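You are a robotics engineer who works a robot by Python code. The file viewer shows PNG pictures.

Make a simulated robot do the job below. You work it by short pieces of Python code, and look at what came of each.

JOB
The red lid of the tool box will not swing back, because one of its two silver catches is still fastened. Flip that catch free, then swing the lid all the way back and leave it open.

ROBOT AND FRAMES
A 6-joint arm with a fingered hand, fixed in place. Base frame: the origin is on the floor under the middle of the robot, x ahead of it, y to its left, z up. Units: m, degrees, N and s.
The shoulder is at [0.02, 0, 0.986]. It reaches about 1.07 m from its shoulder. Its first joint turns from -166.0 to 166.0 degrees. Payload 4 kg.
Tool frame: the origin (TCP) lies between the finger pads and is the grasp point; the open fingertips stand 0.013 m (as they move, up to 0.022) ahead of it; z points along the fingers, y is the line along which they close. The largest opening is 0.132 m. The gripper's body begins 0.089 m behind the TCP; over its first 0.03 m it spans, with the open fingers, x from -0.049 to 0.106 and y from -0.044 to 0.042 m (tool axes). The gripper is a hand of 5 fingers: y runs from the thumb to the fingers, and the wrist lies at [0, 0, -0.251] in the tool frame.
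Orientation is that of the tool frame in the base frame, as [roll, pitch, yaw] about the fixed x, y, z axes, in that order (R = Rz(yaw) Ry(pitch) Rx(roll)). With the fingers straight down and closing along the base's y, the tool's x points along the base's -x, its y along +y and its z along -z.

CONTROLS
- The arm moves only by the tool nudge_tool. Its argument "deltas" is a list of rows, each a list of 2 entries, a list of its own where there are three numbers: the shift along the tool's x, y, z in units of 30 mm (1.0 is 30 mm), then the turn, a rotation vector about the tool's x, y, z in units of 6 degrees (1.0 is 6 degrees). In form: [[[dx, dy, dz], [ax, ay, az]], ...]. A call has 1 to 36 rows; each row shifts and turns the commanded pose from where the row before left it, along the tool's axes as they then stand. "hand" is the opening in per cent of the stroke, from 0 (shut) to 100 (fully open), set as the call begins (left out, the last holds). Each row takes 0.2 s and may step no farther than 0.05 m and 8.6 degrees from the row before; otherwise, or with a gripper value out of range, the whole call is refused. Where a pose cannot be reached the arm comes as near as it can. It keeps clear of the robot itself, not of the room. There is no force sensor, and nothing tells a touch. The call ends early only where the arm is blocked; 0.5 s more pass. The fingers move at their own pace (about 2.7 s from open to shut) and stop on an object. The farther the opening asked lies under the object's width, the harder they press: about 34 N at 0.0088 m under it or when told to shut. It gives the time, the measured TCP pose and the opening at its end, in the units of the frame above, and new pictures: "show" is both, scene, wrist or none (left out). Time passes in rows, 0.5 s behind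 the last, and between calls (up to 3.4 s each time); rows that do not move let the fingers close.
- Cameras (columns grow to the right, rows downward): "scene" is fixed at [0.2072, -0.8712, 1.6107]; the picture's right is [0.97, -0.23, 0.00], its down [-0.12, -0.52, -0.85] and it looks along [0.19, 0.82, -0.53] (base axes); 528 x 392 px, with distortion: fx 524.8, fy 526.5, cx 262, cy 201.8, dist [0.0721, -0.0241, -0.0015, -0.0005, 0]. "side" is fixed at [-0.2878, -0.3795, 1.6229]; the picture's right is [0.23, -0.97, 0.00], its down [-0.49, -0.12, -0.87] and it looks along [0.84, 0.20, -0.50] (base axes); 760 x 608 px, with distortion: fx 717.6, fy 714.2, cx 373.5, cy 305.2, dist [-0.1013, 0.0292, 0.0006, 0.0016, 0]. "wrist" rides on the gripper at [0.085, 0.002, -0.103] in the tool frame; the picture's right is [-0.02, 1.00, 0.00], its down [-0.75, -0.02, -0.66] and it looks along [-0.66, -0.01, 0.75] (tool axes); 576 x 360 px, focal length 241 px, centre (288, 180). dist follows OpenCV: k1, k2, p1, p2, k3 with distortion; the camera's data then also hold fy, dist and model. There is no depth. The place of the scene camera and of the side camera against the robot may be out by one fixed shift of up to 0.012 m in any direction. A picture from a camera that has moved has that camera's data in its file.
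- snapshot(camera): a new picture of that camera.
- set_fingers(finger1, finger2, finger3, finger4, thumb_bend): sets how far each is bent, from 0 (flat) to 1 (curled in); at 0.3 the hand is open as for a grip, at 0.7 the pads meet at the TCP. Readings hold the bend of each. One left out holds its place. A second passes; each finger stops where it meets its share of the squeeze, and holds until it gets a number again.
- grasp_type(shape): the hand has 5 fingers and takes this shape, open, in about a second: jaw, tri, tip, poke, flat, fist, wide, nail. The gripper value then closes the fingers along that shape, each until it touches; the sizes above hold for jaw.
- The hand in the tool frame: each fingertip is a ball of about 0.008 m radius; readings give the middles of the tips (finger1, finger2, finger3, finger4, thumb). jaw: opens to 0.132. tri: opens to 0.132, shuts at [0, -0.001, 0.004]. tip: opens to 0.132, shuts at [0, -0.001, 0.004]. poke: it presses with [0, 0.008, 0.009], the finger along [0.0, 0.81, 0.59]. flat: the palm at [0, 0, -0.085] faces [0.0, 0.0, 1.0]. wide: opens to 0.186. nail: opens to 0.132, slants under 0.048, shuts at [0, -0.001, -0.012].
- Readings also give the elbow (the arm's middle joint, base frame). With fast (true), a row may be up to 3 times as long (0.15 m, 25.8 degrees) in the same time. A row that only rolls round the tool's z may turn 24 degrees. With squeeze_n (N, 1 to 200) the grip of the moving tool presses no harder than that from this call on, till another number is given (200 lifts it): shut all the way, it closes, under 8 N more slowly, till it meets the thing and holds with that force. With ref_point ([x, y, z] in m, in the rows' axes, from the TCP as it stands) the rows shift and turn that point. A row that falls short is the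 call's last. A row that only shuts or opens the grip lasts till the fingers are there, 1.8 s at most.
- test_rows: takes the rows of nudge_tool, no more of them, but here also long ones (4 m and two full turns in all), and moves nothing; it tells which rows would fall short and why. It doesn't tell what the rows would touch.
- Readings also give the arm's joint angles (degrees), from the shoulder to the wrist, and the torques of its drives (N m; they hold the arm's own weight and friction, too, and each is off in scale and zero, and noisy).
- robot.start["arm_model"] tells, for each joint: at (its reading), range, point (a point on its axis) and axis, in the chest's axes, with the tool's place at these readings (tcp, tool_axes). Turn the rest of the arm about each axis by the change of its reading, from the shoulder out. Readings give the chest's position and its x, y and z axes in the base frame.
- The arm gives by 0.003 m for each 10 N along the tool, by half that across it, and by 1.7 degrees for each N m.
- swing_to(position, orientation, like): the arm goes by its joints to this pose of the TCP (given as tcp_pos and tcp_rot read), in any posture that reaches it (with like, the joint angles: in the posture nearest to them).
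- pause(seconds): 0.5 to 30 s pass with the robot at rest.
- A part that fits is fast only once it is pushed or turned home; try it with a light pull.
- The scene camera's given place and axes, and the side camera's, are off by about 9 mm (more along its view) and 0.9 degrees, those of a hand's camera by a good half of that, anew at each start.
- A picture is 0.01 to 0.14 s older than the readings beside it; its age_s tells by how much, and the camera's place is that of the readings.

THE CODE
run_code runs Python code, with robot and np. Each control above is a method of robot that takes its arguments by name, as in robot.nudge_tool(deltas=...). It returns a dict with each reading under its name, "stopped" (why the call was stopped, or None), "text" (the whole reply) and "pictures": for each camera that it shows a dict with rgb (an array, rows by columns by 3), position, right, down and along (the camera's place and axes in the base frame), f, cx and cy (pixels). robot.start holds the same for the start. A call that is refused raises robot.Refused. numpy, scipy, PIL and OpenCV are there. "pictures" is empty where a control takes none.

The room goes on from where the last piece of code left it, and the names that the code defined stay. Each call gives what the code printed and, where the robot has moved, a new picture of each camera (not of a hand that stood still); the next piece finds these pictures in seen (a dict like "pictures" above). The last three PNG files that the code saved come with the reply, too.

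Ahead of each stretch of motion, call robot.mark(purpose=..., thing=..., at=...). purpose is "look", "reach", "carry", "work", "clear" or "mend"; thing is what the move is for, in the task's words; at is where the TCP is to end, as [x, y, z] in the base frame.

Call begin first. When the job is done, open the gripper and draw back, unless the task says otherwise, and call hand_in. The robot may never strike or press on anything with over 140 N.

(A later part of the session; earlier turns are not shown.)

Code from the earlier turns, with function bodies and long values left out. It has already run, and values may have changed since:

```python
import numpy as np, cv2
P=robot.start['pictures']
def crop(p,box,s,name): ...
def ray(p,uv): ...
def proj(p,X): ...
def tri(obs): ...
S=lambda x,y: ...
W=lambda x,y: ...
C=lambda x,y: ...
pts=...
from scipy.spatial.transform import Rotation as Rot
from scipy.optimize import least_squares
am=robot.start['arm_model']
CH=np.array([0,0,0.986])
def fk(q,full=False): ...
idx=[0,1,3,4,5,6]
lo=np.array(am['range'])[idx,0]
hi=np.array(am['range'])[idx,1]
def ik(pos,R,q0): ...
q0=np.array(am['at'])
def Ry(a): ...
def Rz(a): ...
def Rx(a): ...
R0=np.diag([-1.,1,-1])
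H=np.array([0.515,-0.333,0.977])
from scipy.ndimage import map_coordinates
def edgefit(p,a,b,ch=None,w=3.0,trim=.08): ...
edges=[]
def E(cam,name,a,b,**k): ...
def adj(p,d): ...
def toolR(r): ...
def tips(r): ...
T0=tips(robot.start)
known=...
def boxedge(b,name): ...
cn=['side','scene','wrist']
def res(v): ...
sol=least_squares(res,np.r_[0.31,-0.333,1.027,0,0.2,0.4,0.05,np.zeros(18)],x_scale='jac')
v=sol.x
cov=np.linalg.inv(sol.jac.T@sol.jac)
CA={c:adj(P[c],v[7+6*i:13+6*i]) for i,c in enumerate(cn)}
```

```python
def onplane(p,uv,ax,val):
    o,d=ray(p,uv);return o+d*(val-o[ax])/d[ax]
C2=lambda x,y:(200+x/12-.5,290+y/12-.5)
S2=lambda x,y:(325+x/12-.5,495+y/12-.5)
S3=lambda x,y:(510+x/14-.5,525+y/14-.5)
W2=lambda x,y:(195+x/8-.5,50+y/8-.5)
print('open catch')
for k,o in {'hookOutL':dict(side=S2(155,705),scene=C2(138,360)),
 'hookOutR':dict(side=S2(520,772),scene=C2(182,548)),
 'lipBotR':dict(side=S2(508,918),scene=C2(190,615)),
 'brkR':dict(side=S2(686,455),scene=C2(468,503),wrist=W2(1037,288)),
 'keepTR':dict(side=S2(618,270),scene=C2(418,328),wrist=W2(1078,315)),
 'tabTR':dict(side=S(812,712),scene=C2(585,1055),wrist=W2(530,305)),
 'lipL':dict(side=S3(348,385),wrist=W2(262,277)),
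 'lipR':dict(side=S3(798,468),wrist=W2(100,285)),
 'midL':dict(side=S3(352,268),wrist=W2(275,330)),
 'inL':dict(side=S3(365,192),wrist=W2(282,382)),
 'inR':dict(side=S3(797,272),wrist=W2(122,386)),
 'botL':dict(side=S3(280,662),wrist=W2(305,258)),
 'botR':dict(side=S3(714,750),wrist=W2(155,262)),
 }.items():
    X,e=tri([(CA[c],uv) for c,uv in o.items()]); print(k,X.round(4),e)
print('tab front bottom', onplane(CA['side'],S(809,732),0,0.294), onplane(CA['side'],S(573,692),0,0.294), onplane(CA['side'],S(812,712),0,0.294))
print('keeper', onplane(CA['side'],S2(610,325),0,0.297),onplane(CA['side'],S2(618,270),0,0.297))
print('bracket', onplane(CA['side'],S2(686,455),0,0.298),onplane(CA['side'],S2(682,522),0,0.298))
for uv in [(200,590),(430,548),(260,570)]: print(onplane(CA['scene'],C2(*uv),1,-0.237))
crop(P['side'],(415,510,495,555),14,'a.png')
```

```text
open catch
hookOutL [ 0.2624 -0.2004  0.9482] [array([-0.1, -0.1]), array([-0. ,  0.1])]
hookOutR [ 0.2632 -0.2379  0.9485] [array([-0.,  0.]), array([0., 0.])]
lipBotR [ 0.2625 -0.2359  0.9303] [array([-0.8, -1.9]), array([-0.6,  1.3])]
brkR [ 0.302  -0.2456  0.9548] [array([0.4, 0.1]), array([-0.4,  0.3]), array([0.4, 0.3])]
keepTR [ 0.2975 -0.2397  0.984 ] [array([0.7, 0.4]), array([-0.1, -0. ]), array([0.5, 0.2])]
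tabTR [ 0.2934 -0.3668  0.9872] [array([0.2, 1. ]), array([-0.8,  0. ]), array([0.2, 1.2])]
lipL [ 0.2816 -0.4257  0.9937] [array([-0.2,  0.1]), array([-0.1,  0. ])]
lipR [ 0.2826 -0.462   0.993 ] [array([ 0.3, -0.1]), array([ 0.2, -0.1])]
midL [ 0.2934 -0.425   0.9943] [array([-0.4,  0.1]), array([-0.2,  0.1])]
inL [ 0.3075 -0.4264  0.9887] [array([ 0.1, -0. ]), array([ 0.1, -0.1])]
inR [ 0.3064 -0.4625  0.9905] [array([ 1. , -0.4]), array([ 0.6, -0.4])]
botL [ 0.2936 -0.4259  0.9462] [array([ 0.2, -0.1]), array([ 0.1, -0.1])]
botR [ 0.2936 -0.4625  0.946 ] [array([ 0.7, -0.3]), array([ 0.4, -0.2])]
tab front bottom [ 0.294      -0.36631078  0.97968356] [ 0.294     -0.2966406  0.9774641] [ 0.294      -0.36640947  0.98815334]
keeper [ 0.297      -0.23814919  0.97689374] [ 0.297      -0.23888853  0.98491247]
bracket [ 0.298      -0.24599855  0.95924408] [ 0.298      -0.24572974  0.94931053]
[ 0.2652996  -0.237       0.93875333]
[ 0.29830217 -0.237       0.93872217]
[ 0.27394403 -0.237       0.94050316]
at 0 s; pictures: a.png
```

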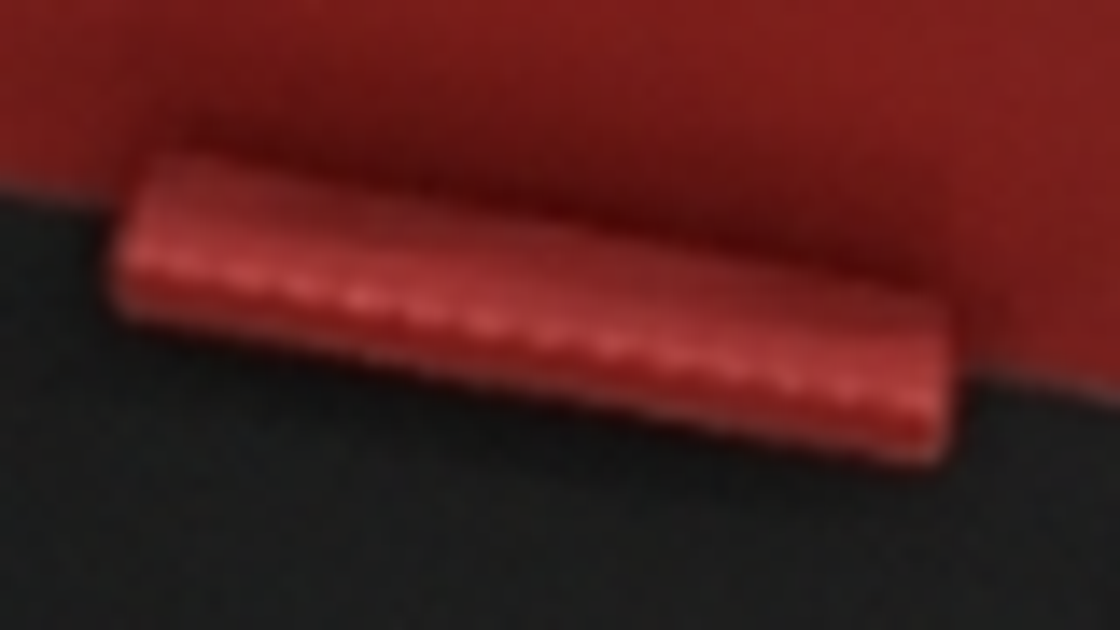

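```python
from scipy.spatial.transform import Slerp
cmd={'p':np.array([0.2076,-0.3167,1.3291]),'R':R0.copy()}
def RT(t): return Ry(t)@Rz(-90)@R0
def rows_for(poses,c=None):
    c=c or cmd;p,R=c['p'],c['R'];rows=[]
    for pn,Rn in poses:
        rows.append([list(map(float,R.T@(pn-p)/0.03)),list(map(float,np.degrees(Rot.from_matrix(R.T@Rn).as_rotvec())/6))]);p,R=pn,Rn
    return rows
def go(poses,**k):
    r=robot.nudge_tool(deltas=rows_for(poses),**k)
    cmd['p'],cmd['R']=np.array(poses[-1][0]),poses[-1][1]
    print(r['text']);print('stopped',r['stopped'],'err',(np.array(r['tcp_pos'])-cmd['p']).round(4),np.degrees(Rot.from_matrix(toolR(r)@cmd['R'].T).as_rotvec()).round(2))
    print('tips',tips(r).round(4).tolist())
    return r
def chk(poses,q,every=1):
    for i,(p,R) in enumerate(poses):
        q,e=ik(p,R,q)
        if i%every==0 or i==len(poses)-1 or e>1e-3: print(i,p.round(3),q.round(0),round(e,4))
    return q
ease=lambda s:0.5-0.5*np.cos(np.pi*s)
F=np.array([0,0.048,0.005])
f0=cmd['p']+R0@F;f1=np.array([0.281,-0.4435,1.022])
sl=Slerp([0,1],Rot.from_matrix([R0,RT(-45)]))
appr=[]
N=18
for i in range(1,N+1):
    s=i/N;e=0.5*s+0.5*ease(s);R=sl(e).as_matrix()
    u=ease(s)*0.6+0.4*(1-(1-s)**2)
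    mid=np.array([0.262,-0.44,1.14])
    f=(1-u)**2*f0+2*u*(1-u)*mid+u*u*f1
    appr.append((f-R@F,R))
q=chk(appr,q0,3)
rw=rows_for(appr);print(max(np.linalg.norm(r[0])*.03 for r in rw),max(np.linalg.norm(r[1])*6 for r in rw))
print(robot.test_rows(deltas=rw)['text'])
print('catch end');q=chk([(np.array([0.25,-0.4435,0.945])-RT(-45)@F,RT(-45))],q)
H=np.array([0.510,-0.331,0.975])
print('lid')
for t0 in (-65,-75,-80):
    chk([(H+np.array([-0.2,0,0.029]),RT(t0)),(H+np.array([-0.235,0,0.029]),RT(t0))],q)
L=[(H+Ry(th)@np.array([-0.19,0,0.029]),RT(t)) for th,t in [(0,-72),(15,-60),(30,-48),(45,-36),(60,-24),(75,-12),(90,0),(100,5),(110,8),(120,8),(130,8)]]
chk(L,q)
```

```text
0 [ 0.21  -0.333  1.311] [  60.    1.    0.   76.    6.  104. -153.] 0.0
2 [ 0.216 -0.367  1.267] [  59.    6.    0.   77.   33.  100. -172.] 0.0012
3 [ 0.218 -0.385  1.243] [  59.    9.    0.   76.   38.  100. -172.] 0.0118
4 [ 0.221 -0.401  1.217] [  60.   13.    0.   75.   42.  100. -172.] 0.0233
5 [ 0.223 -0.416  1.191] [  61.   17.    0.   73.   47.  101. -172.] 0.0351
6 [ 0.225 -0.43   1.165] [  62.   21.    0.   71.   52.  103. -172.] 0.0466
7 [ 0.227 -0.44   1.138] [  63.   25.    0.   68.   57.  106. -172.] 0.0577
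8 [ 0.229 -0.448  1.113] [  65.   29.    0.   66.   62.  108. -172.] 0.0681
9 [ 0.231 -0.453  1.09 ] [  66.   33.    0.   65.   67.  111. -172.] 0.0778
10 [ 0.233 -0.456  1.068] [  67.   35.    0.   64.   73.  113. -172.] 0.0868
11 [ 0.235 -0.457  1.049] [  68.   38.    0.   64.   78.  115. -172.] 0.095
12 [ 0.237 -0.456  1.032] [  67.   39.    0.   64.   83.  115. -172.] 0.103
13 [ 0.238 -0.454  1.018] [  68.   41.    0.   64.   84.  115. -172.] 0.1116
14 [ 0.24  -0.451  1.007] [  68.   42.    0.   65.   84.  115. -172.] 0.1212
15 [ 0.242 -0.449  0.999] [  69.   42.    0.   65.   84.  115. -172.] 0.1307
16 [ 0.243 -0.446  0.994] [  69.   43.    0.   65.   84.  115. -170.] 0.139
17 [ 0.244 -0.444  0.992] [  69.   43.    0.   65.   84.  115. -167.] 0.1453
0.030601348486718097 7.006577627626638
would fall short: row 4, 5, 6, 7, 8, 9, 10, 11, 12, 13, 14, 15, 16, 17 (row 4: joint 6 at its end (1 is at the shoulder); short by 0.021 m and 4.0 degrees; another posture of the arm reaches the last pose)
fingertips at the last pose, as now bent (base frame): [[0.3, -0.408, 1.041], [0.3, -0.431, 1.041], [0.3, -0.455, 1.041], [0.3, -0.478, 1.041], [0.192, -0.443, 0.937]]
catch end
0 [ 0.213 -0.444  0.915] [  72.   51.    0.   65.   84.  115. -172.] 0.1631
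lid
0 [ 0.31  -0.331  1.004] [  57.   35.    0.   74.   84.  115. -165.] 0.2276
1 [ 0.275 -0.331  1.004] [  62.   33.    0.   79.   84.  115. -172.] 0.2255
0 [ 0.31  -0.331  1.004] [  58.   35.    0.   74.   84.  115. -169.] 0.2538
1 [ 0.275 -0.331  1.004] [  62.   33.    0.   79.   84.  115. -172.] 0.2511
0 [ 0.31  -0.331  1.004] [  59.   35.    0.   75.   84.  115. -172.] 0.2673
1 [ 0.275 -0.331  1.004] [  63.   33.    0.   79.   84.  115. -172.] 0.2646
0 [ 0.32  -0.331  1.004] [  57.   36.    0.   73.   84.  115. -166.] 0.2462
1 [ 0.334 -0.331  1.052] [  53.   31.    0.   70.   84.  115. -154.] 0.2003
2 [ 0.36  -0.331  1.095] [  50.   29.    0.   66.   84.  115. -144.] 0.1535
3 [ 0.396 -0.331  1.13 ] [  45.   29.    0.   61.   84.  114. -135.] 0.1093
4 [ 0.44  -0.331  1.154] [  36.   30.    0.   56.   84.  103. -121.] 0.0645
5 [ 0.489 -0.331  1.166] [  30.   32.    0.   51.   84.   96. -113.] 0.0184
6 [ 0.539 -0.331  1.165] [ 33.  30.   0.  58.   0.  92. -33.] 0.0
7 [ 0.572 -0.331  1.157] [ 31.  39.   0.  43. -12. 103. -20.] 0.0
8 [ 0.602 -0.331  1.144] [ 29.  49.   0.  25. -10. 114. -20.] 0.0
9 [ 0.63  -0.331  1.125] [ 28.  54.   0.  17.  -9. 115. -20.] 0.0056
10 [ 0.654 -0.331  1.102] [ 27.  59.   0.  12.  -8. 115. -20.] 0.0108
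at 0 s; pictures: scene, wrist, side
```

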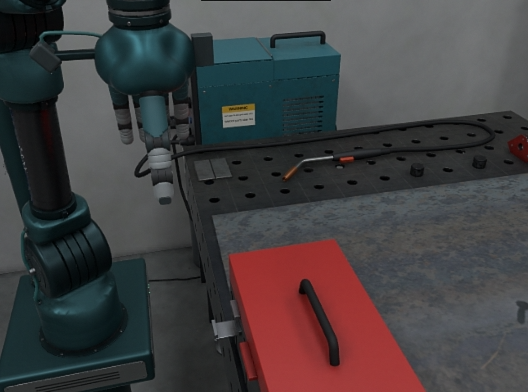

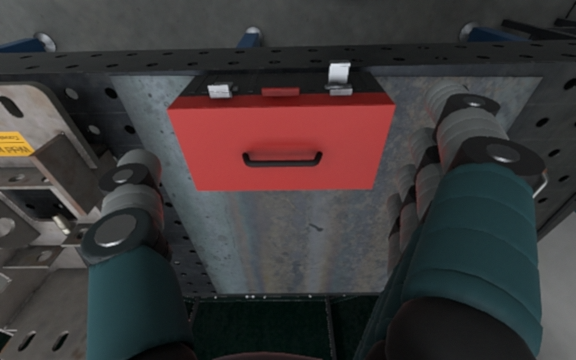

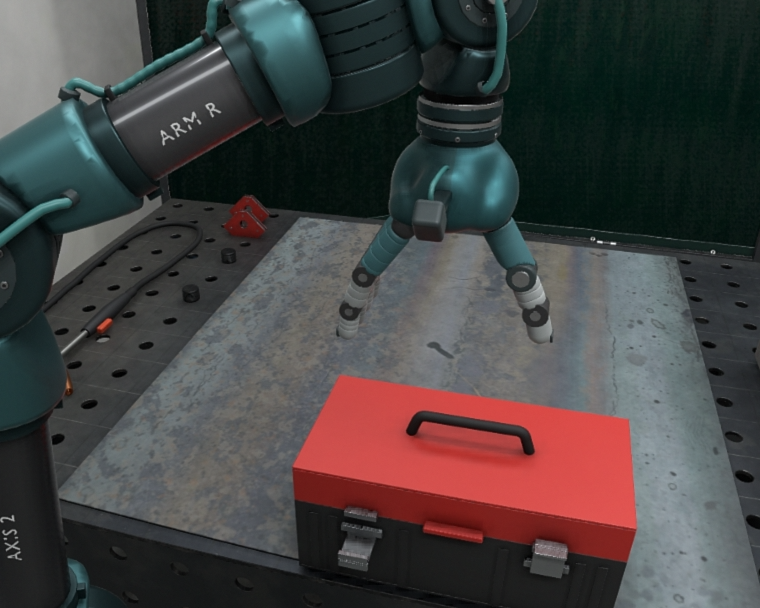

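```python
qA,e=ik(f1-RT(-45)@F,RT(-45),[87,23,0,118,-51,25,-59]);print(qA,e)
appr=[];N=18
for i in range(1,N+1):
    s=i/N;u=0.45*s+0.55*ease(s)
    q=q0+(qA-q0)*u
    w=np.clip((u-0.25)/0.75,0,1); w=w*w*(1.9-0.9*w)
    q[4]=q0[4]+(qA[4]-q0[4])*w
    q[0]=q0[0]+(qA[0]-q0[0])*(0.5*u+0.5*w)
    p,R=fk(q);R=Rot.from_matrix(R).as_matrix();appr.append((p,R))
    print(i,p.round(3),(p+R@np.array([0,0.06,0.005])).round(3),q.round(0))
appr[-1]=(f1-RT(-45)@F,RT(-45))
rw=rows_for(appr);print(max(np.linalg.norm(r[0])*.03 for r in rw),max(np.linalg.norm(r[1])*6 for r in rw))
print(robot.test_rows(deltas=rw)['text'])
print('catch end');q=chk([(np.array([0.25,-0.4435,0.945])-RT(-45)@F,RT(-45))],qA)
print('lid')
for t0 in (-55,-65,-75,-80):
    chk([(H+np.array([-0.2,0,0.029]),RT(t0)),(H+np.array([-0.235,0,0.029]),RT(t0))],q)
L=[(H+Ry(th)@np.array([-0.19,0,0.029]),RT(t)) for th,t in [(0,-72),(15,-58),(30,-44),(45,-30),(60,-15),(75,-3),(80,0),(90,0),(100,0),(110,0),(120,0),(130,0)]]
chk(L,q)
```

```text
[ 92.8071365   21.56468571   0.         119.1359886  -53.36189967  28.33955597 -61.40970667] 5.161084018952849e-14
1 [ 0.211 -0.328  1.319] [ 0.214 -0.268  1.313] [  60.    0.    0.   75.   -0.  104. -147.]
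2 [ 0.214 -0.342  1.303] [ 0.221 -0.282  1.298] [  60.    1.    0.   77.   -0.  101. -143.]
3 [ 0.217 -0.358  1.284] [ 0.229 -0.299  1.278] [  61.    2.    0.   79.   -0.   98. -139.]
4 [ 0.219 -0.376  1.261] [ 0.237 -0.319  1.255] [  62.    3.    0.   81.   -0.   94. -135.]
5 [ 0.221 -0.395  1.235] [ 0.245 -0.34   1.229] [  63.    5.    0.   84.   -0.   89. -130.]
6 [ 0.221 -0.414  1.206] [ 0.251 -0.362  1.2  ] [  64.    6.    0.   87.   -0.   84. -124.]
7 [ 0.219 -0.432  1.175] [ 0.254 -0.384  1.169] [  66.    7.    0.   90.   -2.   79. -118.]
8 [ 0.216 -0.448  1.143] [ 0.256 -0.403  1.137] [  68.    9.    0.   93.   -5.   73. -112.]
9 [ 0.213 -0.46   1.11 ] [ 0.257 -0.419  1.106] [  71.   11.    0.   96.  -10.   67. -105.]
10 [ 0.213 -0.468  1.079] [ 0.26  -0.43   1.078] [ 74.  12.   0. 100. -15.  62. -99.]
11 [ 0.214 -0.47   1.051] [ 0.264 -0.436  1.055] [ 77.  14.   0. 103. -21.  56. -93.]
12 [ 0.217 -0.468  1.028] [ 0.269 -0.439  1.038] [ 80.  15.   0. 106. -27.  51. -87.]
13 [ 0.222 -0.464  1.011] [ 0.275 -0.439  1.027] [ 83.  17.   0. 109. -33.  46. -81.]
14 [ 0.228 -0.458  1.   ] [ 0.28  -0.438  1.023] [ 86.  18.   0. 112. -39.  41. -76.]
15 [ 0.233 -0.452  0.994] [ 0.285 -0.439  1.022] [ 88.  19.   0. 114. -44.  37. -71.]
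16 [ 0.238 -0.448  0.991] [ 0.288 -0.44   1.024] [ 90.  20.   0. 116. -48.  34. -67.]
17 [ 0.241 -0.445  0.991] [ 0.289 -0.441  1.027] [ 92.  21.   0. 118. -51.  31. -64.]
18 [ 0.244 -0.443  0.992] [ 0.289 -0.443  1.03 ] [ 93.  22.   0. 119. -53.  28. -61.]
0.036415197729803665 7.817688962251321
every row is in reach
fingertips at the last pose, as now bent (base frame): [[0.299, -0.409, 1.041], [0.299, -0.432, 1.041], [0.299, -0.456, 1.041], [0.299, -0.479, 1.041], [0.192, -0.444, 0.937]]
catch end
0 [ 0.213 -0.444  0.915] [ 96.  29.   0. 124. -50.  23. -74.] 0.0
lid
0 [ 0.31  -0.331  1.004] [ 88.  15.   0. 139. -57.  13. -67.] 0.0
1 [ 0.275 -0.331  1.004] [ 94.  15.   0. 140. -59.  17. -70.] 0.0
0 [ 0.31  -0.331  1.004] [ 93.  22.   0. 142. -66.   9. -76.] 0.0
1 [ 0.275 -0.331  1.004] [ 99.  21.   0. 143. -67.  14. -80.] 0.0
0 [ 0.31  -0.331  1.004] [ 96.  30.   0. 146. -75.   7. -87.] 0.0
1 [ 0.275 -0.331  1.004] [102.  30.   0. 146. -75.  13. -89.] 0.0
0 [ 0.31  -0.331  1.004] [ 97.  35.   0. 147. -80.   7. -93.] 0.0003
1 [ 0.275 -0.331  1.004] [103.  34.   0. 147. -79.  13. -94.] 0.0018
0 [ 0.32  -0.331  1.004] [ 93.  27.   0. 145. -73.   6. -83.] 0.0
1 [ 0.334 -0.331  1.052] [ 85.  11.   0. 135. -60.  14. -58.] 0.0
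2 [ 0.36  -0.331  1.095] [ 73.   4.   0. 122. -49.  28. -39.] 0.0
3 [ 0.396 -0.331  1.13 ] [ 60.   5.   0. 106. -38.  45. -27.] 0.0
4 [ 0.44  -0.331  1.154] [ 48.  12.   0.  89. -29.  66. -20.] 0.0
5 [ 0.489 -0.331  1.166] [ 39.  22.   0.  70. -22.  85. -17.] 0.0
6 [ 0.506 -0.331  1.167] [ 37.  26.   0.  64. -17.  90. -19.] 0.0
7 [ 0.539 -0.331  1.165] [ 33.  30.   0.  58.   0.  92. -33.] 0.0
8 [ 0.572 -0.331  1.157] [ 31.  34.   0.  51.   0.  95. -31.] 0.0
9 [ 0.602 -0.331  1.144] [ 30.  39.   0.  44.   0.  97. -30.] 0.0
10 [ 0.63  -0.331  1.125] [ 28.  44.   0.  37.   0.  99. -28.] 0.0
11 [ 0.654 -0.331  1.102] [ 28.  49.   0.  31.   0. 100. -28.] 0.0
at 0 s; pictures: scene, wrist, side
```

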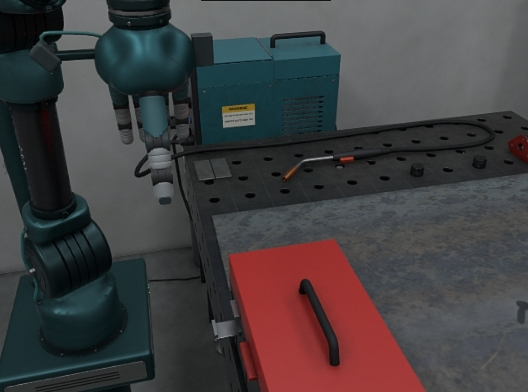

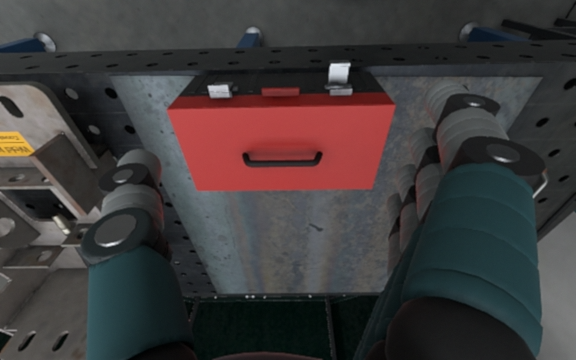

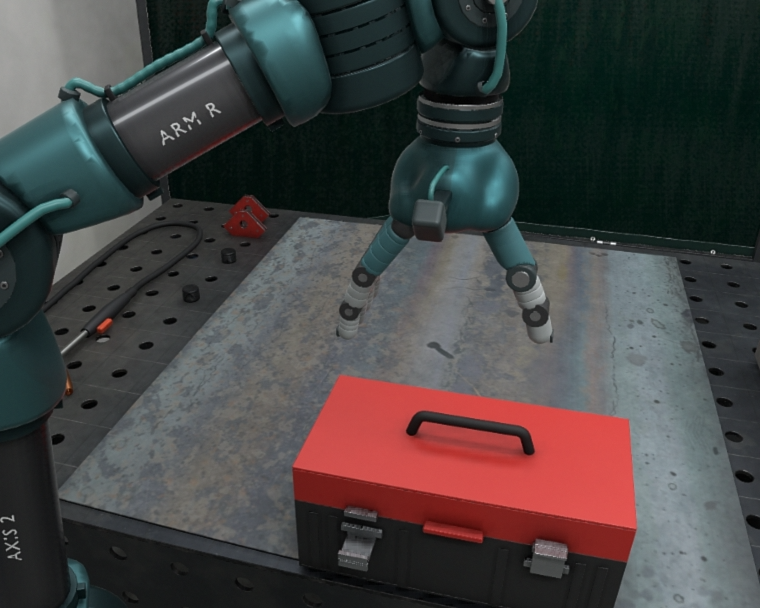

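```python
zf={10:1.072,11:1.054,12:1.042,13:1.034,14:1.028,15:1.0245,16:1.0228}
ap=[]
for i,(p,R) in enumerate(appr):
    p=p.copy()
    j=i+1
    zt={10:1.083,11:1.064,12:1.050,13:1.040,14:1.032,15:1.027,16:1.024,17:1.0225}.get(j)
    if zt: p[2]+=zt-(p+R@F)[2]
    ap.append((p,R))
    if j>9: print(j,[(p+R@(F+[dx,0,0])).round(3) for dx in(-.035,.035)])
t=robot.test_rows(deltas=rows_for(ap))['text'];print(t)
if t.startswith('every'):
    robot.mark(purpose='reach',thing='fastened silver catch',at=ap[-1][0].tolist())
    r=go(ap,hand=60,show='wrist')
    crop(r['pictures']['wrist'],(200,60,500,300),4,'a.png')
```

```text
10 [array([ 0.272, -0.465,  1.088]), array([ 0.229, -0.411,  1.078])]
11 [array([ 0.273, -0.472,  1.069]), array([ 0.235, -0.414,  1.059])]
12 [array([ 0.275, -0.475,  1.056]), array([ 0.243, -0.414,  1.044])]
13 [array([ 0.278, -0.476,  1.046]), array([ 0.252, -0.412,  1.034])]
14 [array([ 0.28 , -0.475,  1.037]), array([ 0.26 , -0.409,  1.027])]
15 [array([ 0.282, -0.475,  1.031]), array([ 0.268, -0.407,  1.023])]
16 [array([ 0.283, -0.476,  1.027]), array([ 0.274, -0.407,  1.021])]
17 [array([ 0.282, -0.477,  1.024]), array([ 0.278, -0.407,  1.021])]
18 [array([ 0.281, -0.478,  1.022]), array([ 0.281, -0.408,  1.022])]
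every row is in reach
fingertips at the last pose, as now bent (base frame): [[0.299, -0.409, 1.041], [0.299, -0.432, 1.041], [0.299, -0.456, 1.041], [0.299, -0.479, 1.041], [0.192, -0.444, 0.937]]
clock: 4.1
tcp_pos: [0.2441, -0.4429, 0.9945]
tcp_rot: [134.9, -0.1, 89.7]
width: 0.0776
shape: jaw
bend: [0.46, 0.46, 0.46, 0.46, 0.47]
fingertips: [[0.0352, 0.0469, 0.0051], [0.0123, 0.047, 0.0052], [-0.0119, 0.0466, 0.0047], [-0.035, 0.0468, 0.0048], [0.0004, -0.0502, 0.0034]]
joint angles: [92.8, 21.2, 0.0, 119.1, -53.5, 28.4, -60.9]
joint torques: [-0.18, -16.22, -0.18, -9.41, -1.13, -0.36, -0.04]
elbow: [0.0088, -0.2019, 1.396]
joints allow a turn about the tool's z of: [230.0, -110.0]
chest position: [0.0003, 0.0009, 0.9857]
chest axes: [[1.0, 0.0, 0.0], [0.0, 1.0, 0.0], [0.0, 0.0, 1.0]]
stopped None err [0.0006 0.0006 0.0029] [ 0.1 -0.1 -0.3]
tips [[0.281, -0.4079, 1.0242], [0.281, -0.4308, 1.0241], [0.2803, -0.455, 1.0242], [0.2804, -0.4781, 1.0242], [0.2111, -0.4423, 0.9565]]
at 4 s; pictures: scene, wrist, side, a.png
```

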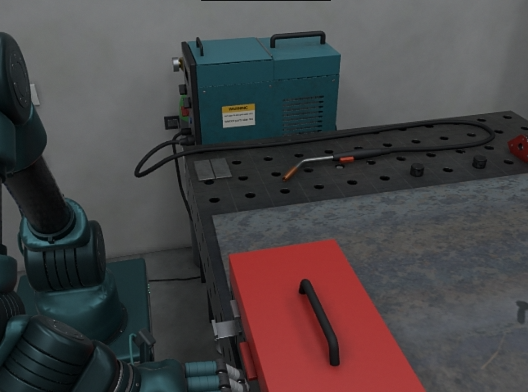

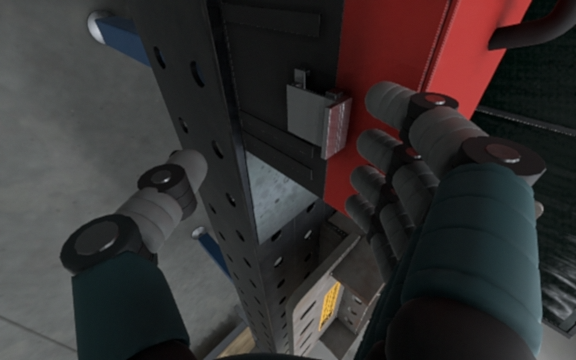

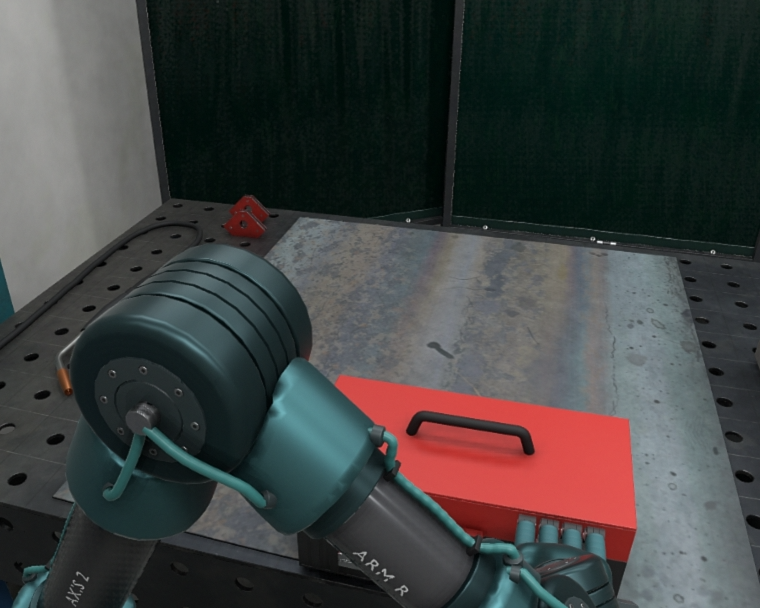

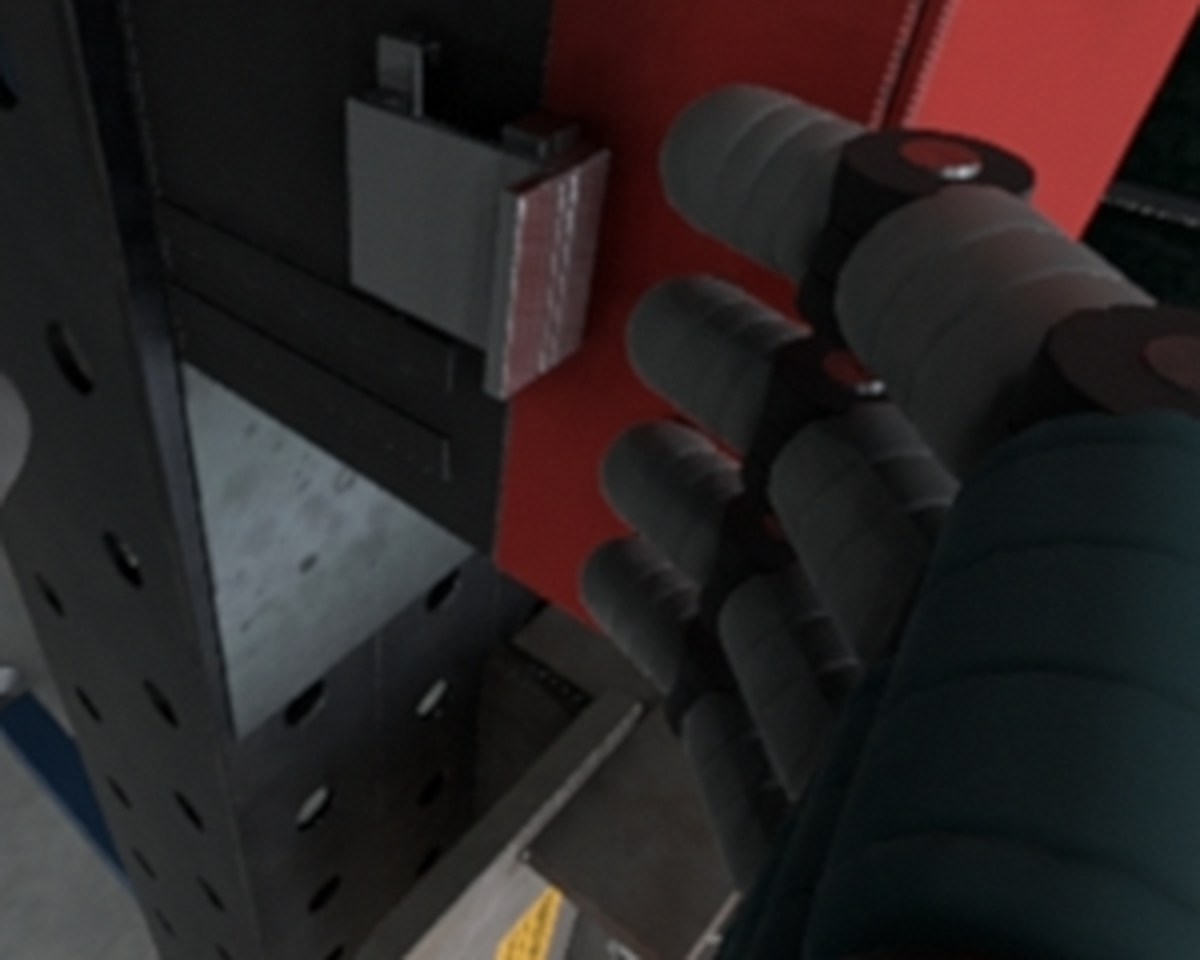

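```python
r1=r;W1=r['pictures']['wrist']
Z=lambda x,y:(200+x/4-.5,60+y/4-.5)
def wadj(p,rr,d):
    Rt=toolR(rr);return adj(p,np.r_[Rt@d[:3],Rt@d[3:6]])
T1=tips(r1)
known1=[(T1[0],Z(735,158)),(T1[1],Z(688,337)),(T1[2],Z(652,472)),(T1[3],Z(622,582))]
for X,uv in known1: print(proj(W1,X)[0].round(1),uv)
edges1=[('seamF',edgefit(W1,Z(550,5),Z(545,105),w=2)),('seamF',edgefit(W1,Z(508,410),Z(497,555),w=2)),('vR',edgefit(W1,Z(497,562),Z(590,618),w=2)),
        ('vR',edgefit(W1,Z(188,365),Z(470,546),ch=[.3,.3,.3],w=2))]
cpts={'lipL':dict(side=S3(348,385),wrist=W2(262,277),w1=Z(520,194)),
 'lipR':dict(side=S3(798,468),wrist=W2(100,285),w1=Z(503,399)),
 'inL':dict(side=S3(365,192),wrist=W2(282,382),w1=Z(610,150)),
 'inR':dict(side=S3(797,272),wrist=W2(122,386),w1=Z(581,346)),
 'botL':dict(side=S3(280,662),wrist=W2(305,258),w1=Z(347,99)),
 'botR':dict(side=S3(714,750),wrist=W2(155,262),w1=Z(351,284))}
def camset(v):
    cs={c:adj(P[c],v[7+6*i:13+6*i]) for i,c in enumerate(cn[:2])}
    cs['wrist']=wadj(P['wrist'],robot.start,v[19:25]);cs['w1']=wadj(W1,r1,v[19:25]);return cs
def res2(v):
    cs=camset(v);r=[]
    for c,name,pp in edges+[('w1',a,b) for a,b in edges1]:
        a,d=boxedge(v[:7],name);n=np.cross(a-cs[c]['position'],d);n/=np.linalg.norm(n)
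        for uv in pp[::3]: r.append(n@ray(cs[c],uv)[1]*cs[c]['f']/0.4)
    for c,X,uv in known: r+=list((proj(cs[c],X)[0]-uv)/1.0)
    for X,uv in known1: r+=list((proj(cs['w1'],X)[0]-uv)/1.0)
    for j,(k,o) in enumerate(cpts.items()):
        for c,uv in o.items(): r+=list((proj(cs[c],v[25+3*j:28+3*j])[0]-uv)/0.7)
    for i,c in enumerate(cn):
        sp,sr=(0.008,0.6) if c!='wrist' else (0.003,0.35)
        r+=list(v[7+6*i:10+6*i]/sp)+list(v[10+6*i:13+6*i]/np.radians(sr))
    return np.array(r)
sol=least_squares(res2,np.r_[v[:19],np.zeros(6),np.tile([0.29,-0.44,0.98],6)],x_scale='jac');v2=sol.x
print(v2[:7].round(4),np.sqrt(np.mean(sol.fun**2)))
for i,c in enumerate(cn):print(c,v2[7+6*i:10+6*i].round(4),np.degrees(v2[10+6*i:13+6*i]).round(2))
cs=camset(v2)
for j,(k,o) in enumerate(cpts.items()): print(k,v2[25+3*j:28+3*j].round(4),[(proj(cs[c],v2[25+3*j:28+3*j])[0]-uv).round(1) for c,uv in o.items()])
for X,uv in known1: print((proj(cs['w1'],X)[0]-uv).round(1))
```

```text
[386.2 107.3] (383.25, 99.0)
[375.6 147.8] (371.5, 143.75)
[366.2 182. ] (362.5, 177.5)
[359.7 207.9] (355.0, 205.0)
[ 0.3089 -0.3297  1.0326  0.3438  0.1992  0.3986  0.0542] 0.5294887774561898
side [-0.0065 -0.0052  0.0015] [-0.39 -0.46  1.17]
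scene [-0.0036  0.0005 -0.0031] [0.31 0.3  0.19]
wrist [-0.0052  0.0043  0.0035] [ 0.26 -0.32 -0.17]
lipL [ 0.2848 -0.4236  0.9932] [array([-0.5,  0.4]), array([0.1, 0.8]), array([0. , 0.3])]
lipR [ 0.285  -0.4597  0.9937] [array([-0. ,  0.1]), array([0.4, 0.3]), array([-0. ,  0.2])]
inL [ 0.3071 -0.4239  0.9932] [array([-0.1, -0.4]), array([-0.3, -0.2]), array([-0.2, -0. ])]
inR [ 0.3065 -0.4592  0.994 ] [array([ 0.4, -0.5]), array([ 0.6, -0.5]), array([-0.2,  0. ])]
botL [ 0.2948 -0.4237  0.9481] [array([0.1, 0.4]), array([ 0.1, -0.1]), array([ 0.3, -0.1])]
botR [ 0.2946 -0.4598  0.9483] [array([0.3, 0.2]), array([ 0.5, -0.4]), array([ 0.2, -0.1])]
[-0.4 -0.3]
[ 0.5 -1.6]
[-0.1  1. ]
[0.8 0.5]
at 4 s; pictures: none, as the robot has not moved
```

```python
F=np.array([0,0.0468,0.005]);off=np.array([0.0005,0.0005,0.002]) # measured minus commanded
yc=-0.4417;HC=np.array([0.303,yc,0.950])
def fpose(f,t=-45): return (np.array(f)-off-RT(t)@F,RT(t))
def carc(th,pre=0.0035): return HC+Ry(-th)@np.array([-0.013+0.004*np.radians(th),0,0.0515-pre])
path=[fpose([0.286,yc,1.016]),fpose([0.2895,yc,1.008]),fpose([0.290,yc,1.002])]+[fpose(carc(t)) for t in (0,4,10,17,25,33,40)]
print([carc(t).round(4) for t in (0,4,10,17,25,33,40)])
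robot.mark(purpose='work',thing='fastened silver catch',at=path[-1][0].tolist())
r=go(path,show='wrist')
crop(r['pictures']['wrist'],(200,20,500,260),4,'a.png')
```

```text
[array([ 0.29  , -0.4417,  0.998 ]), array([ 0.287 , -0.4417,  0.997 ]), array([ 0.2825, -0.4417,  0.9951]), array([ 0.2777, -0.4417,  0.9924]), array([ 0.2725, -0.4417,  0.9887]), array([ 0.2679, -0.4417,  0.9844]), array([ 0.2643, -0.4417,  0.9802])]
clock: 6.6
tcp_pos: [0.2265, -0.4418, 0.9505]
tcp_rot: [134.9, -0.1, 89.9]
width: 0.0776
shape: jaw
bend: [0.46, 0.47, 0.47, 0.46, 0.46]
fingertips: [[0.0352, 0.0469, 0.0051], [0.012, 0.0462, 0.0046], [-0.0118, 0.0456, 0.005], [-0.035, 0.0468, 0.0048], [0.0004, -0.0502, 0.0034]]
joint angles: [94.8, 25.0, 0.0, 122.5, -51.4, 25.3, -68.5]
joint torques: [-0.37, -17.86, -0.03, -7.89, -1.14, -0.27, 0.06]
elbow: [0.0008, -0.227, 1.3814]
joints allow a turn about the tool's z of: [240.0, -100.0]
chest position: [0.0003, 0.0009, 0.9857]
chest axes: [[1.0, 0.0, 0.0], [0.0, 1.0, 0.0], [0.0, 0.0, 1.0]]
stopped None err [-0.0007  0.0004  0.0018] [ 0.1 -0.1 -0.1]
tips [[0.2633, -0.4067, 0.9802], [0.2624, -0.4299, 0.98], [0.2622, -0.4537, 0.9793], [0.2629, -0.4769, 0.9802], [0.1935, -0.4413, 0.9125]]
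at 7 s; pictures: scene, wrist, side, a.png
```

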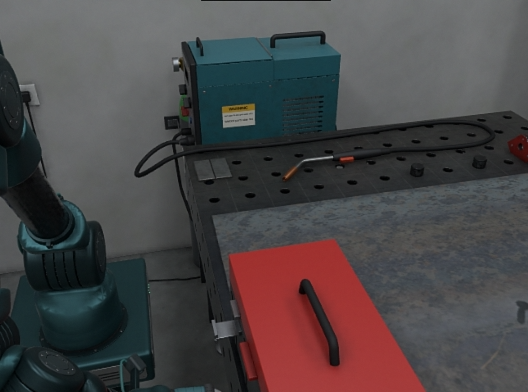

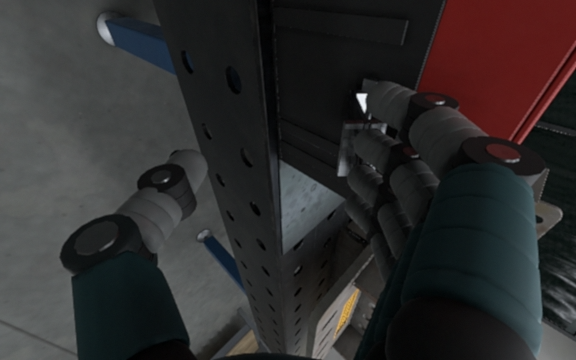

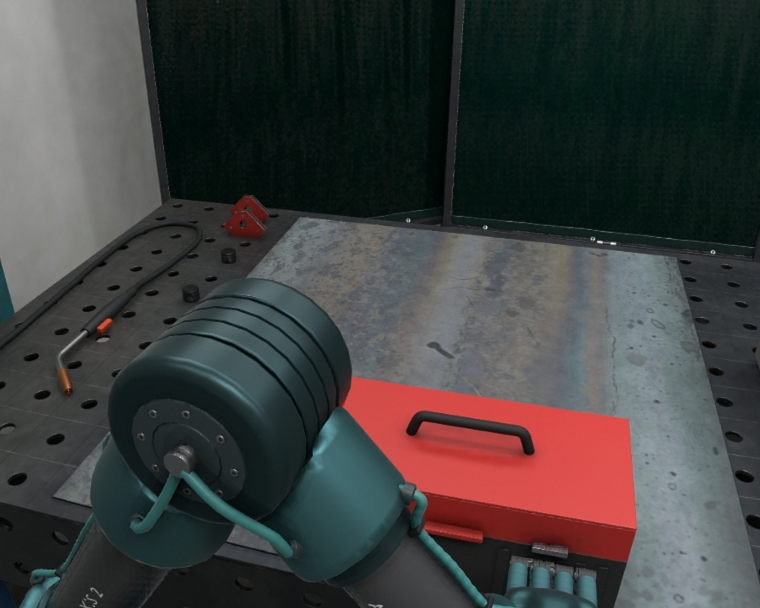

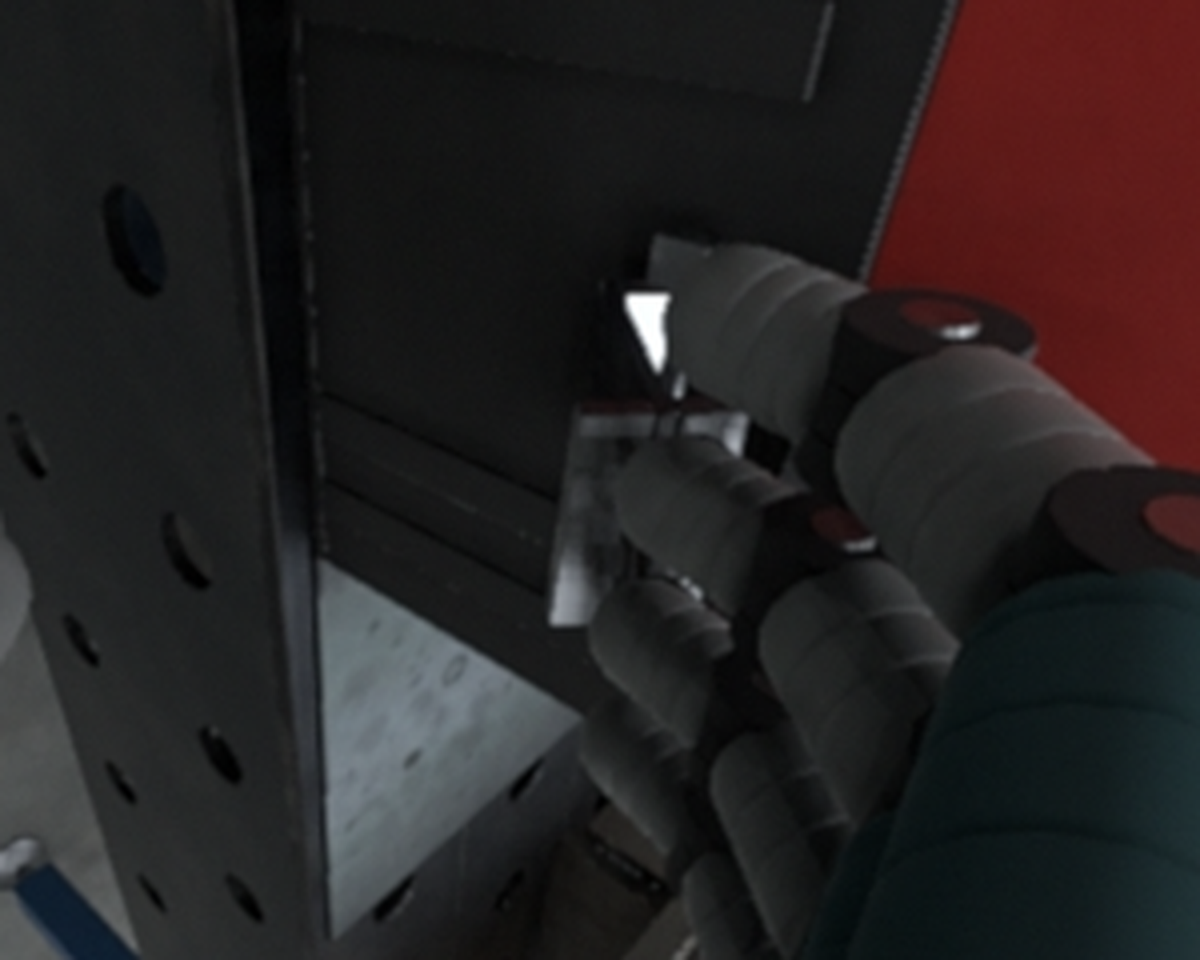

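```python
path=[fpose(carc(t,p)) for t,p in ((49,.003),(58,.003),(67,.003),(75,.003),(82,.0025),(85,0.0),(85,-0.008))]
robot.mark(purpose='work',thing='fastened silver catch',at=path[-1][0].tolist())
r=go(path,show='wrist');r3=r
crop(r['pictures']['wrist'],(250,20,550,260),4,'a.png')
```

```text
clock: 8.6
tcp_pos: [0.2058, -0.444, 0.9181]
tcp_rot: [134.9, 0.0, 89.9]
width: 0.0784
shape: jaw
bend: [0.46, 0.46, 0.46, 0.46, 0.46]
fingertips: [[0.0352, 0.0469, 0.0051], [0.0126, 0.0464, 0.0045], [-0.0121, 0.0471, 0.0052], [-0.035, 0.0468, 0.0048], [0.0004, -0.0502, 0.0034]]
joint angles: [97.4, 28.3, 0.0, 124.1, -50.2, 24.0, -74.3]
joint torques: [-0.3, -18.65, -0.14, -6.94, -1.2, -0.23, 0.08]
elbow: [-0.0135, -0.247, 1.3674]
joints allow a turn about the tool's z of: [240.0, -90.0]
chest position: [0.0003, 0.0009, 0.9857]
chest axes: [[1.0, 0.0, 0.0], [0.0, 1.0, 0.0], [0.0, 0.0, 1.0]]
stopped None err [-0.0002 -0.0018  0.0015] [-0.  -0.1 -0.1]
tips [[0.2426, -0.4089, 0.9477], [0.2418, -0.4315, 0.9478], [0.2427, -0.4562, 0.9478], [0.2422, -0.4791, 0.9479], [0.1728, -0.4435, 0.8801]]
at 9 s; pictures: scene, wrist, side, a.png
```

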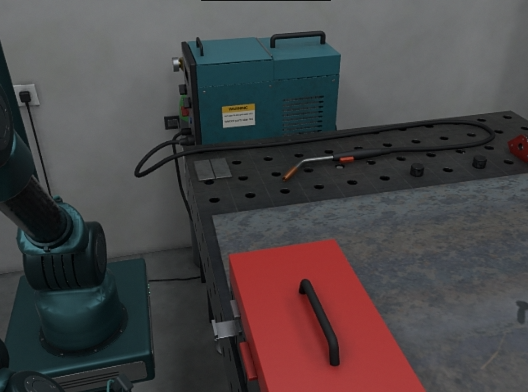

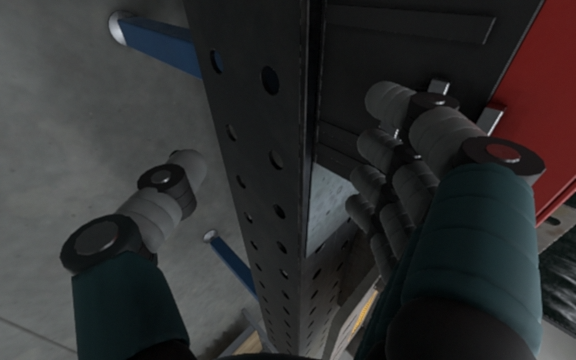

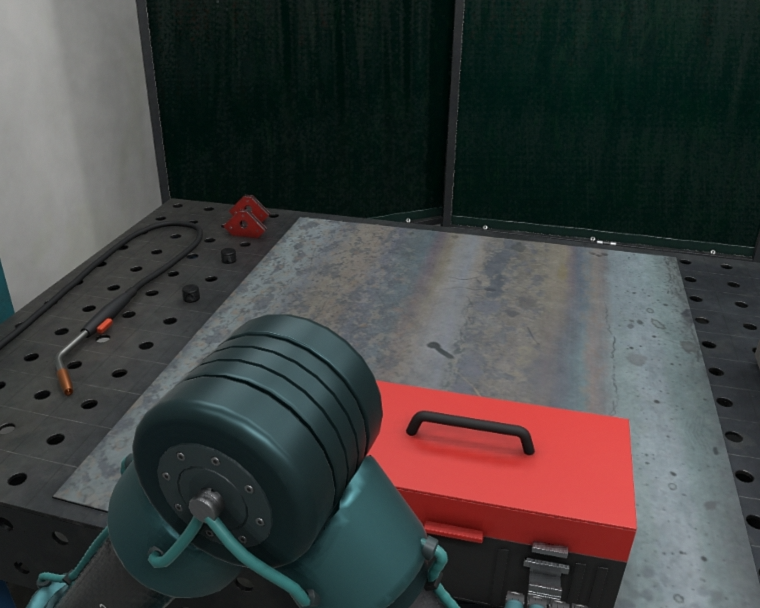

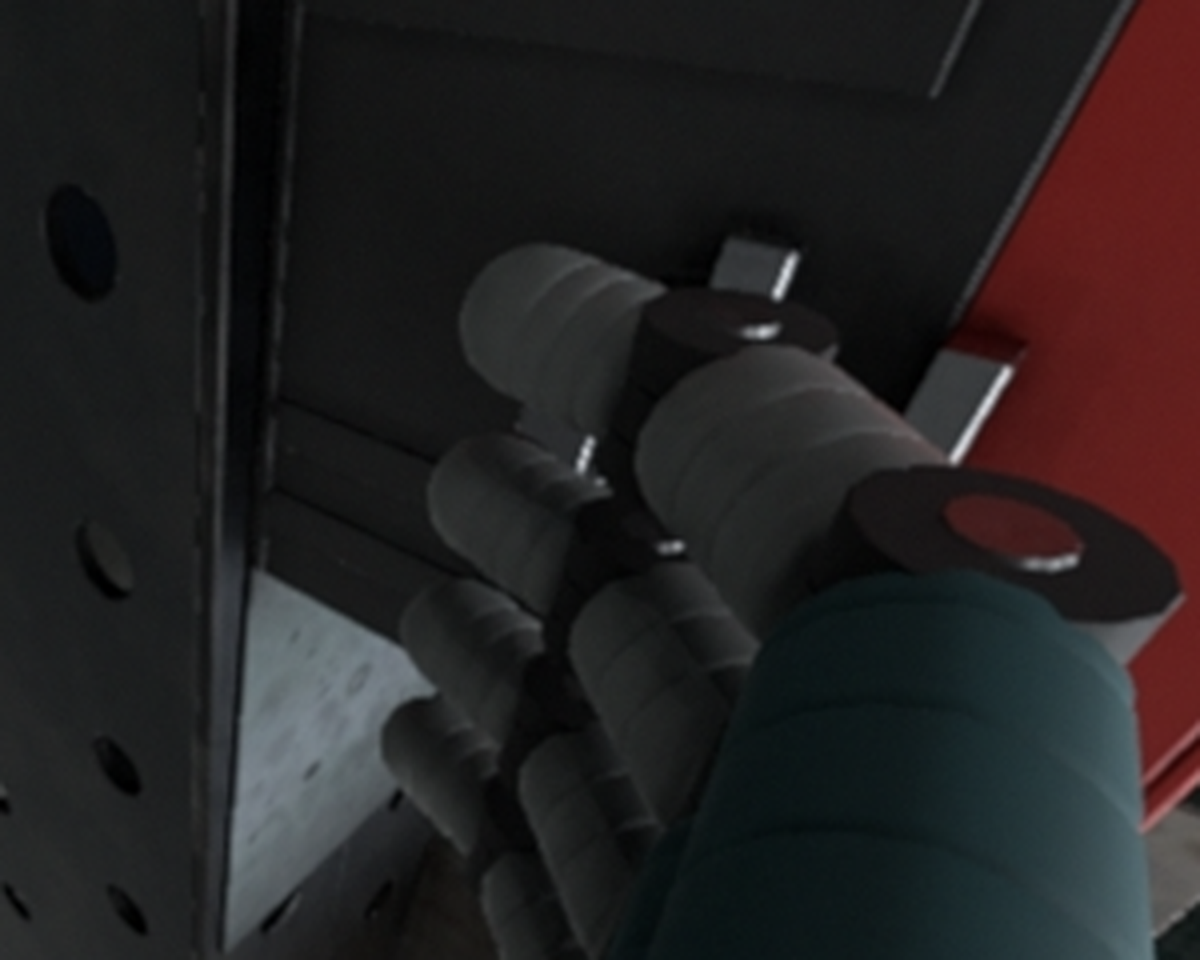

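```python
H=np.array([0.508,-0.3305,0.978])
TH=np.array([0,-0.047,0.0034])  # thumb tip at 55 %
def tpose(x,t,TH=TH): return (np.array(x)-off-RT(t)@TH,RT(t))
th0=cmd['p']+off+cmd['R']@TH;th1=np.array([0.274,H[1],0.962])
path=[];N=9
for i in range(1,N+1):
    s=i/N;u=0.4*s+0.6*ease(s)
    mid=np.array([0.185,-0.36,0.955])
    path.append(tpose((1-u)**2*th0+2*u*(1-u)*mid+u*u*th1,-45-23*u))
    p,R=path[-1];print((p+off+R@TH).round(3),(p+off+R@F).round(3))
q=chk(path,np.array(r['joint angles']),2)
t=robot.test_rows(deltas=rows_for(path))['text'];print(t)
if t.startswith('every'):
    robot.mark(purpose='reach',thing='red lid',at=path[-1][0].tolist())
    r=go(path,hand=55,show='wrist');r4=r
    crop(r['pictures']['wrist'],(160,40,460,280),4,'a.png')
```

```text
[ 0.177 -0.432  0.892] [ 0.243 -0.432  0.959]
[ 0.181 -0.417  0.904] [ 0.244 -0.417  0.974]
[ 0.187 -0.4    0.919] [ 0.247 -0.4    0.991]
[ 0.198 -0.382  0.933] [ 0.253 -0.382  1.008]
[ 0.213 -0.365  0.944] [ 0.263 -0.365  1.023]
[ 0.23  -0.351  0.953] [ 0.276 -0.351  1.034]
[ 0.248 -0.341  0.958] [ 0.29  -0.341  1.042]
[ 0.263 -0.334  0.961] [ 0.302 -0.334  1.046]
[ 0.274 -0.33   0.962] [ 0.311 -0.33   1.048]
0 [ 0.207 -0.432  0.926] [ 98.  27.   0. 126. -52.  24. -75.] 0.0
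2 [ 0.213 -0.4    0.955] [101.  24.   0. 131. -57.  23. -76.] 0.0
4 [ 0.234 -0.366  0.984] [102.  22.   0. 137. -63.  21. -77.] 0.0
6 [ 0.264 -0.342  1.   ] [100.  22.   0. 142. -67.  16. -79.] 0.0
8 [ 0.288 -0.331  1.005] [ 98.  24.   0. 144. -70.  12. -81.] 0.0
every row is in reach
fingertips at the last pose, as now bent (base frame): [[0.31, -0.296, 1.047], [0.31, -0.319, 1.047], [0.31, -0.343, 1.047], [0.31, -0.366, 1.047], [0.272, -0.331, 0.958]]
clock: 10.9
tcp_pos: [0.2873, -0.3306, 1.0066]
tcp_rot: [112.2, 0.0, 89.8]
width: 0.0721
shape: jaw
bend: [0.48, 0.48, 0.48, 0.48, 0.48]
fingertips: [[0.035, 0.0459, 0.005], [0.012, 0.0438, 0.0053], [-0.0118, 0.0442, 0.0051], [-0.0349, 0.045, 0.005], [0.0, -0.0465, 0.0028]]
joint angles: [97.7, 23.3, 0.0, 144.0, -69.6, 11.6, -81.0]
joint torques: [0.12, -14.2, -0.07, -3.87, -1.63, -0.25, 0.09]
elbow: [-0.0111, -0.2139, 1.3873]
joints allow a turn about the tool's z of: [250.0, -90.0]
chest position: [0.0003, 0.0009, 0.9857]
chest axes: [[1.0, 0.0, 0.0], [0.0, 1.0, 0.0], [0.0, 0.0, 1.0]]
stopped None err [-0.0007  0.0004  0.0017] [ 0.   0.2 -0.2]
tips [[0.3094, -0.2957, 1.0472], [0.3088, -0.3187, 1.0452], [0.3087, -0.3425, 1.0456], [0.3088, -0.3656, 1.0464], [0.2723, -0.3305, 0.9625]]
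at 11 s; pictures: scene, wrist, side, a.png
```

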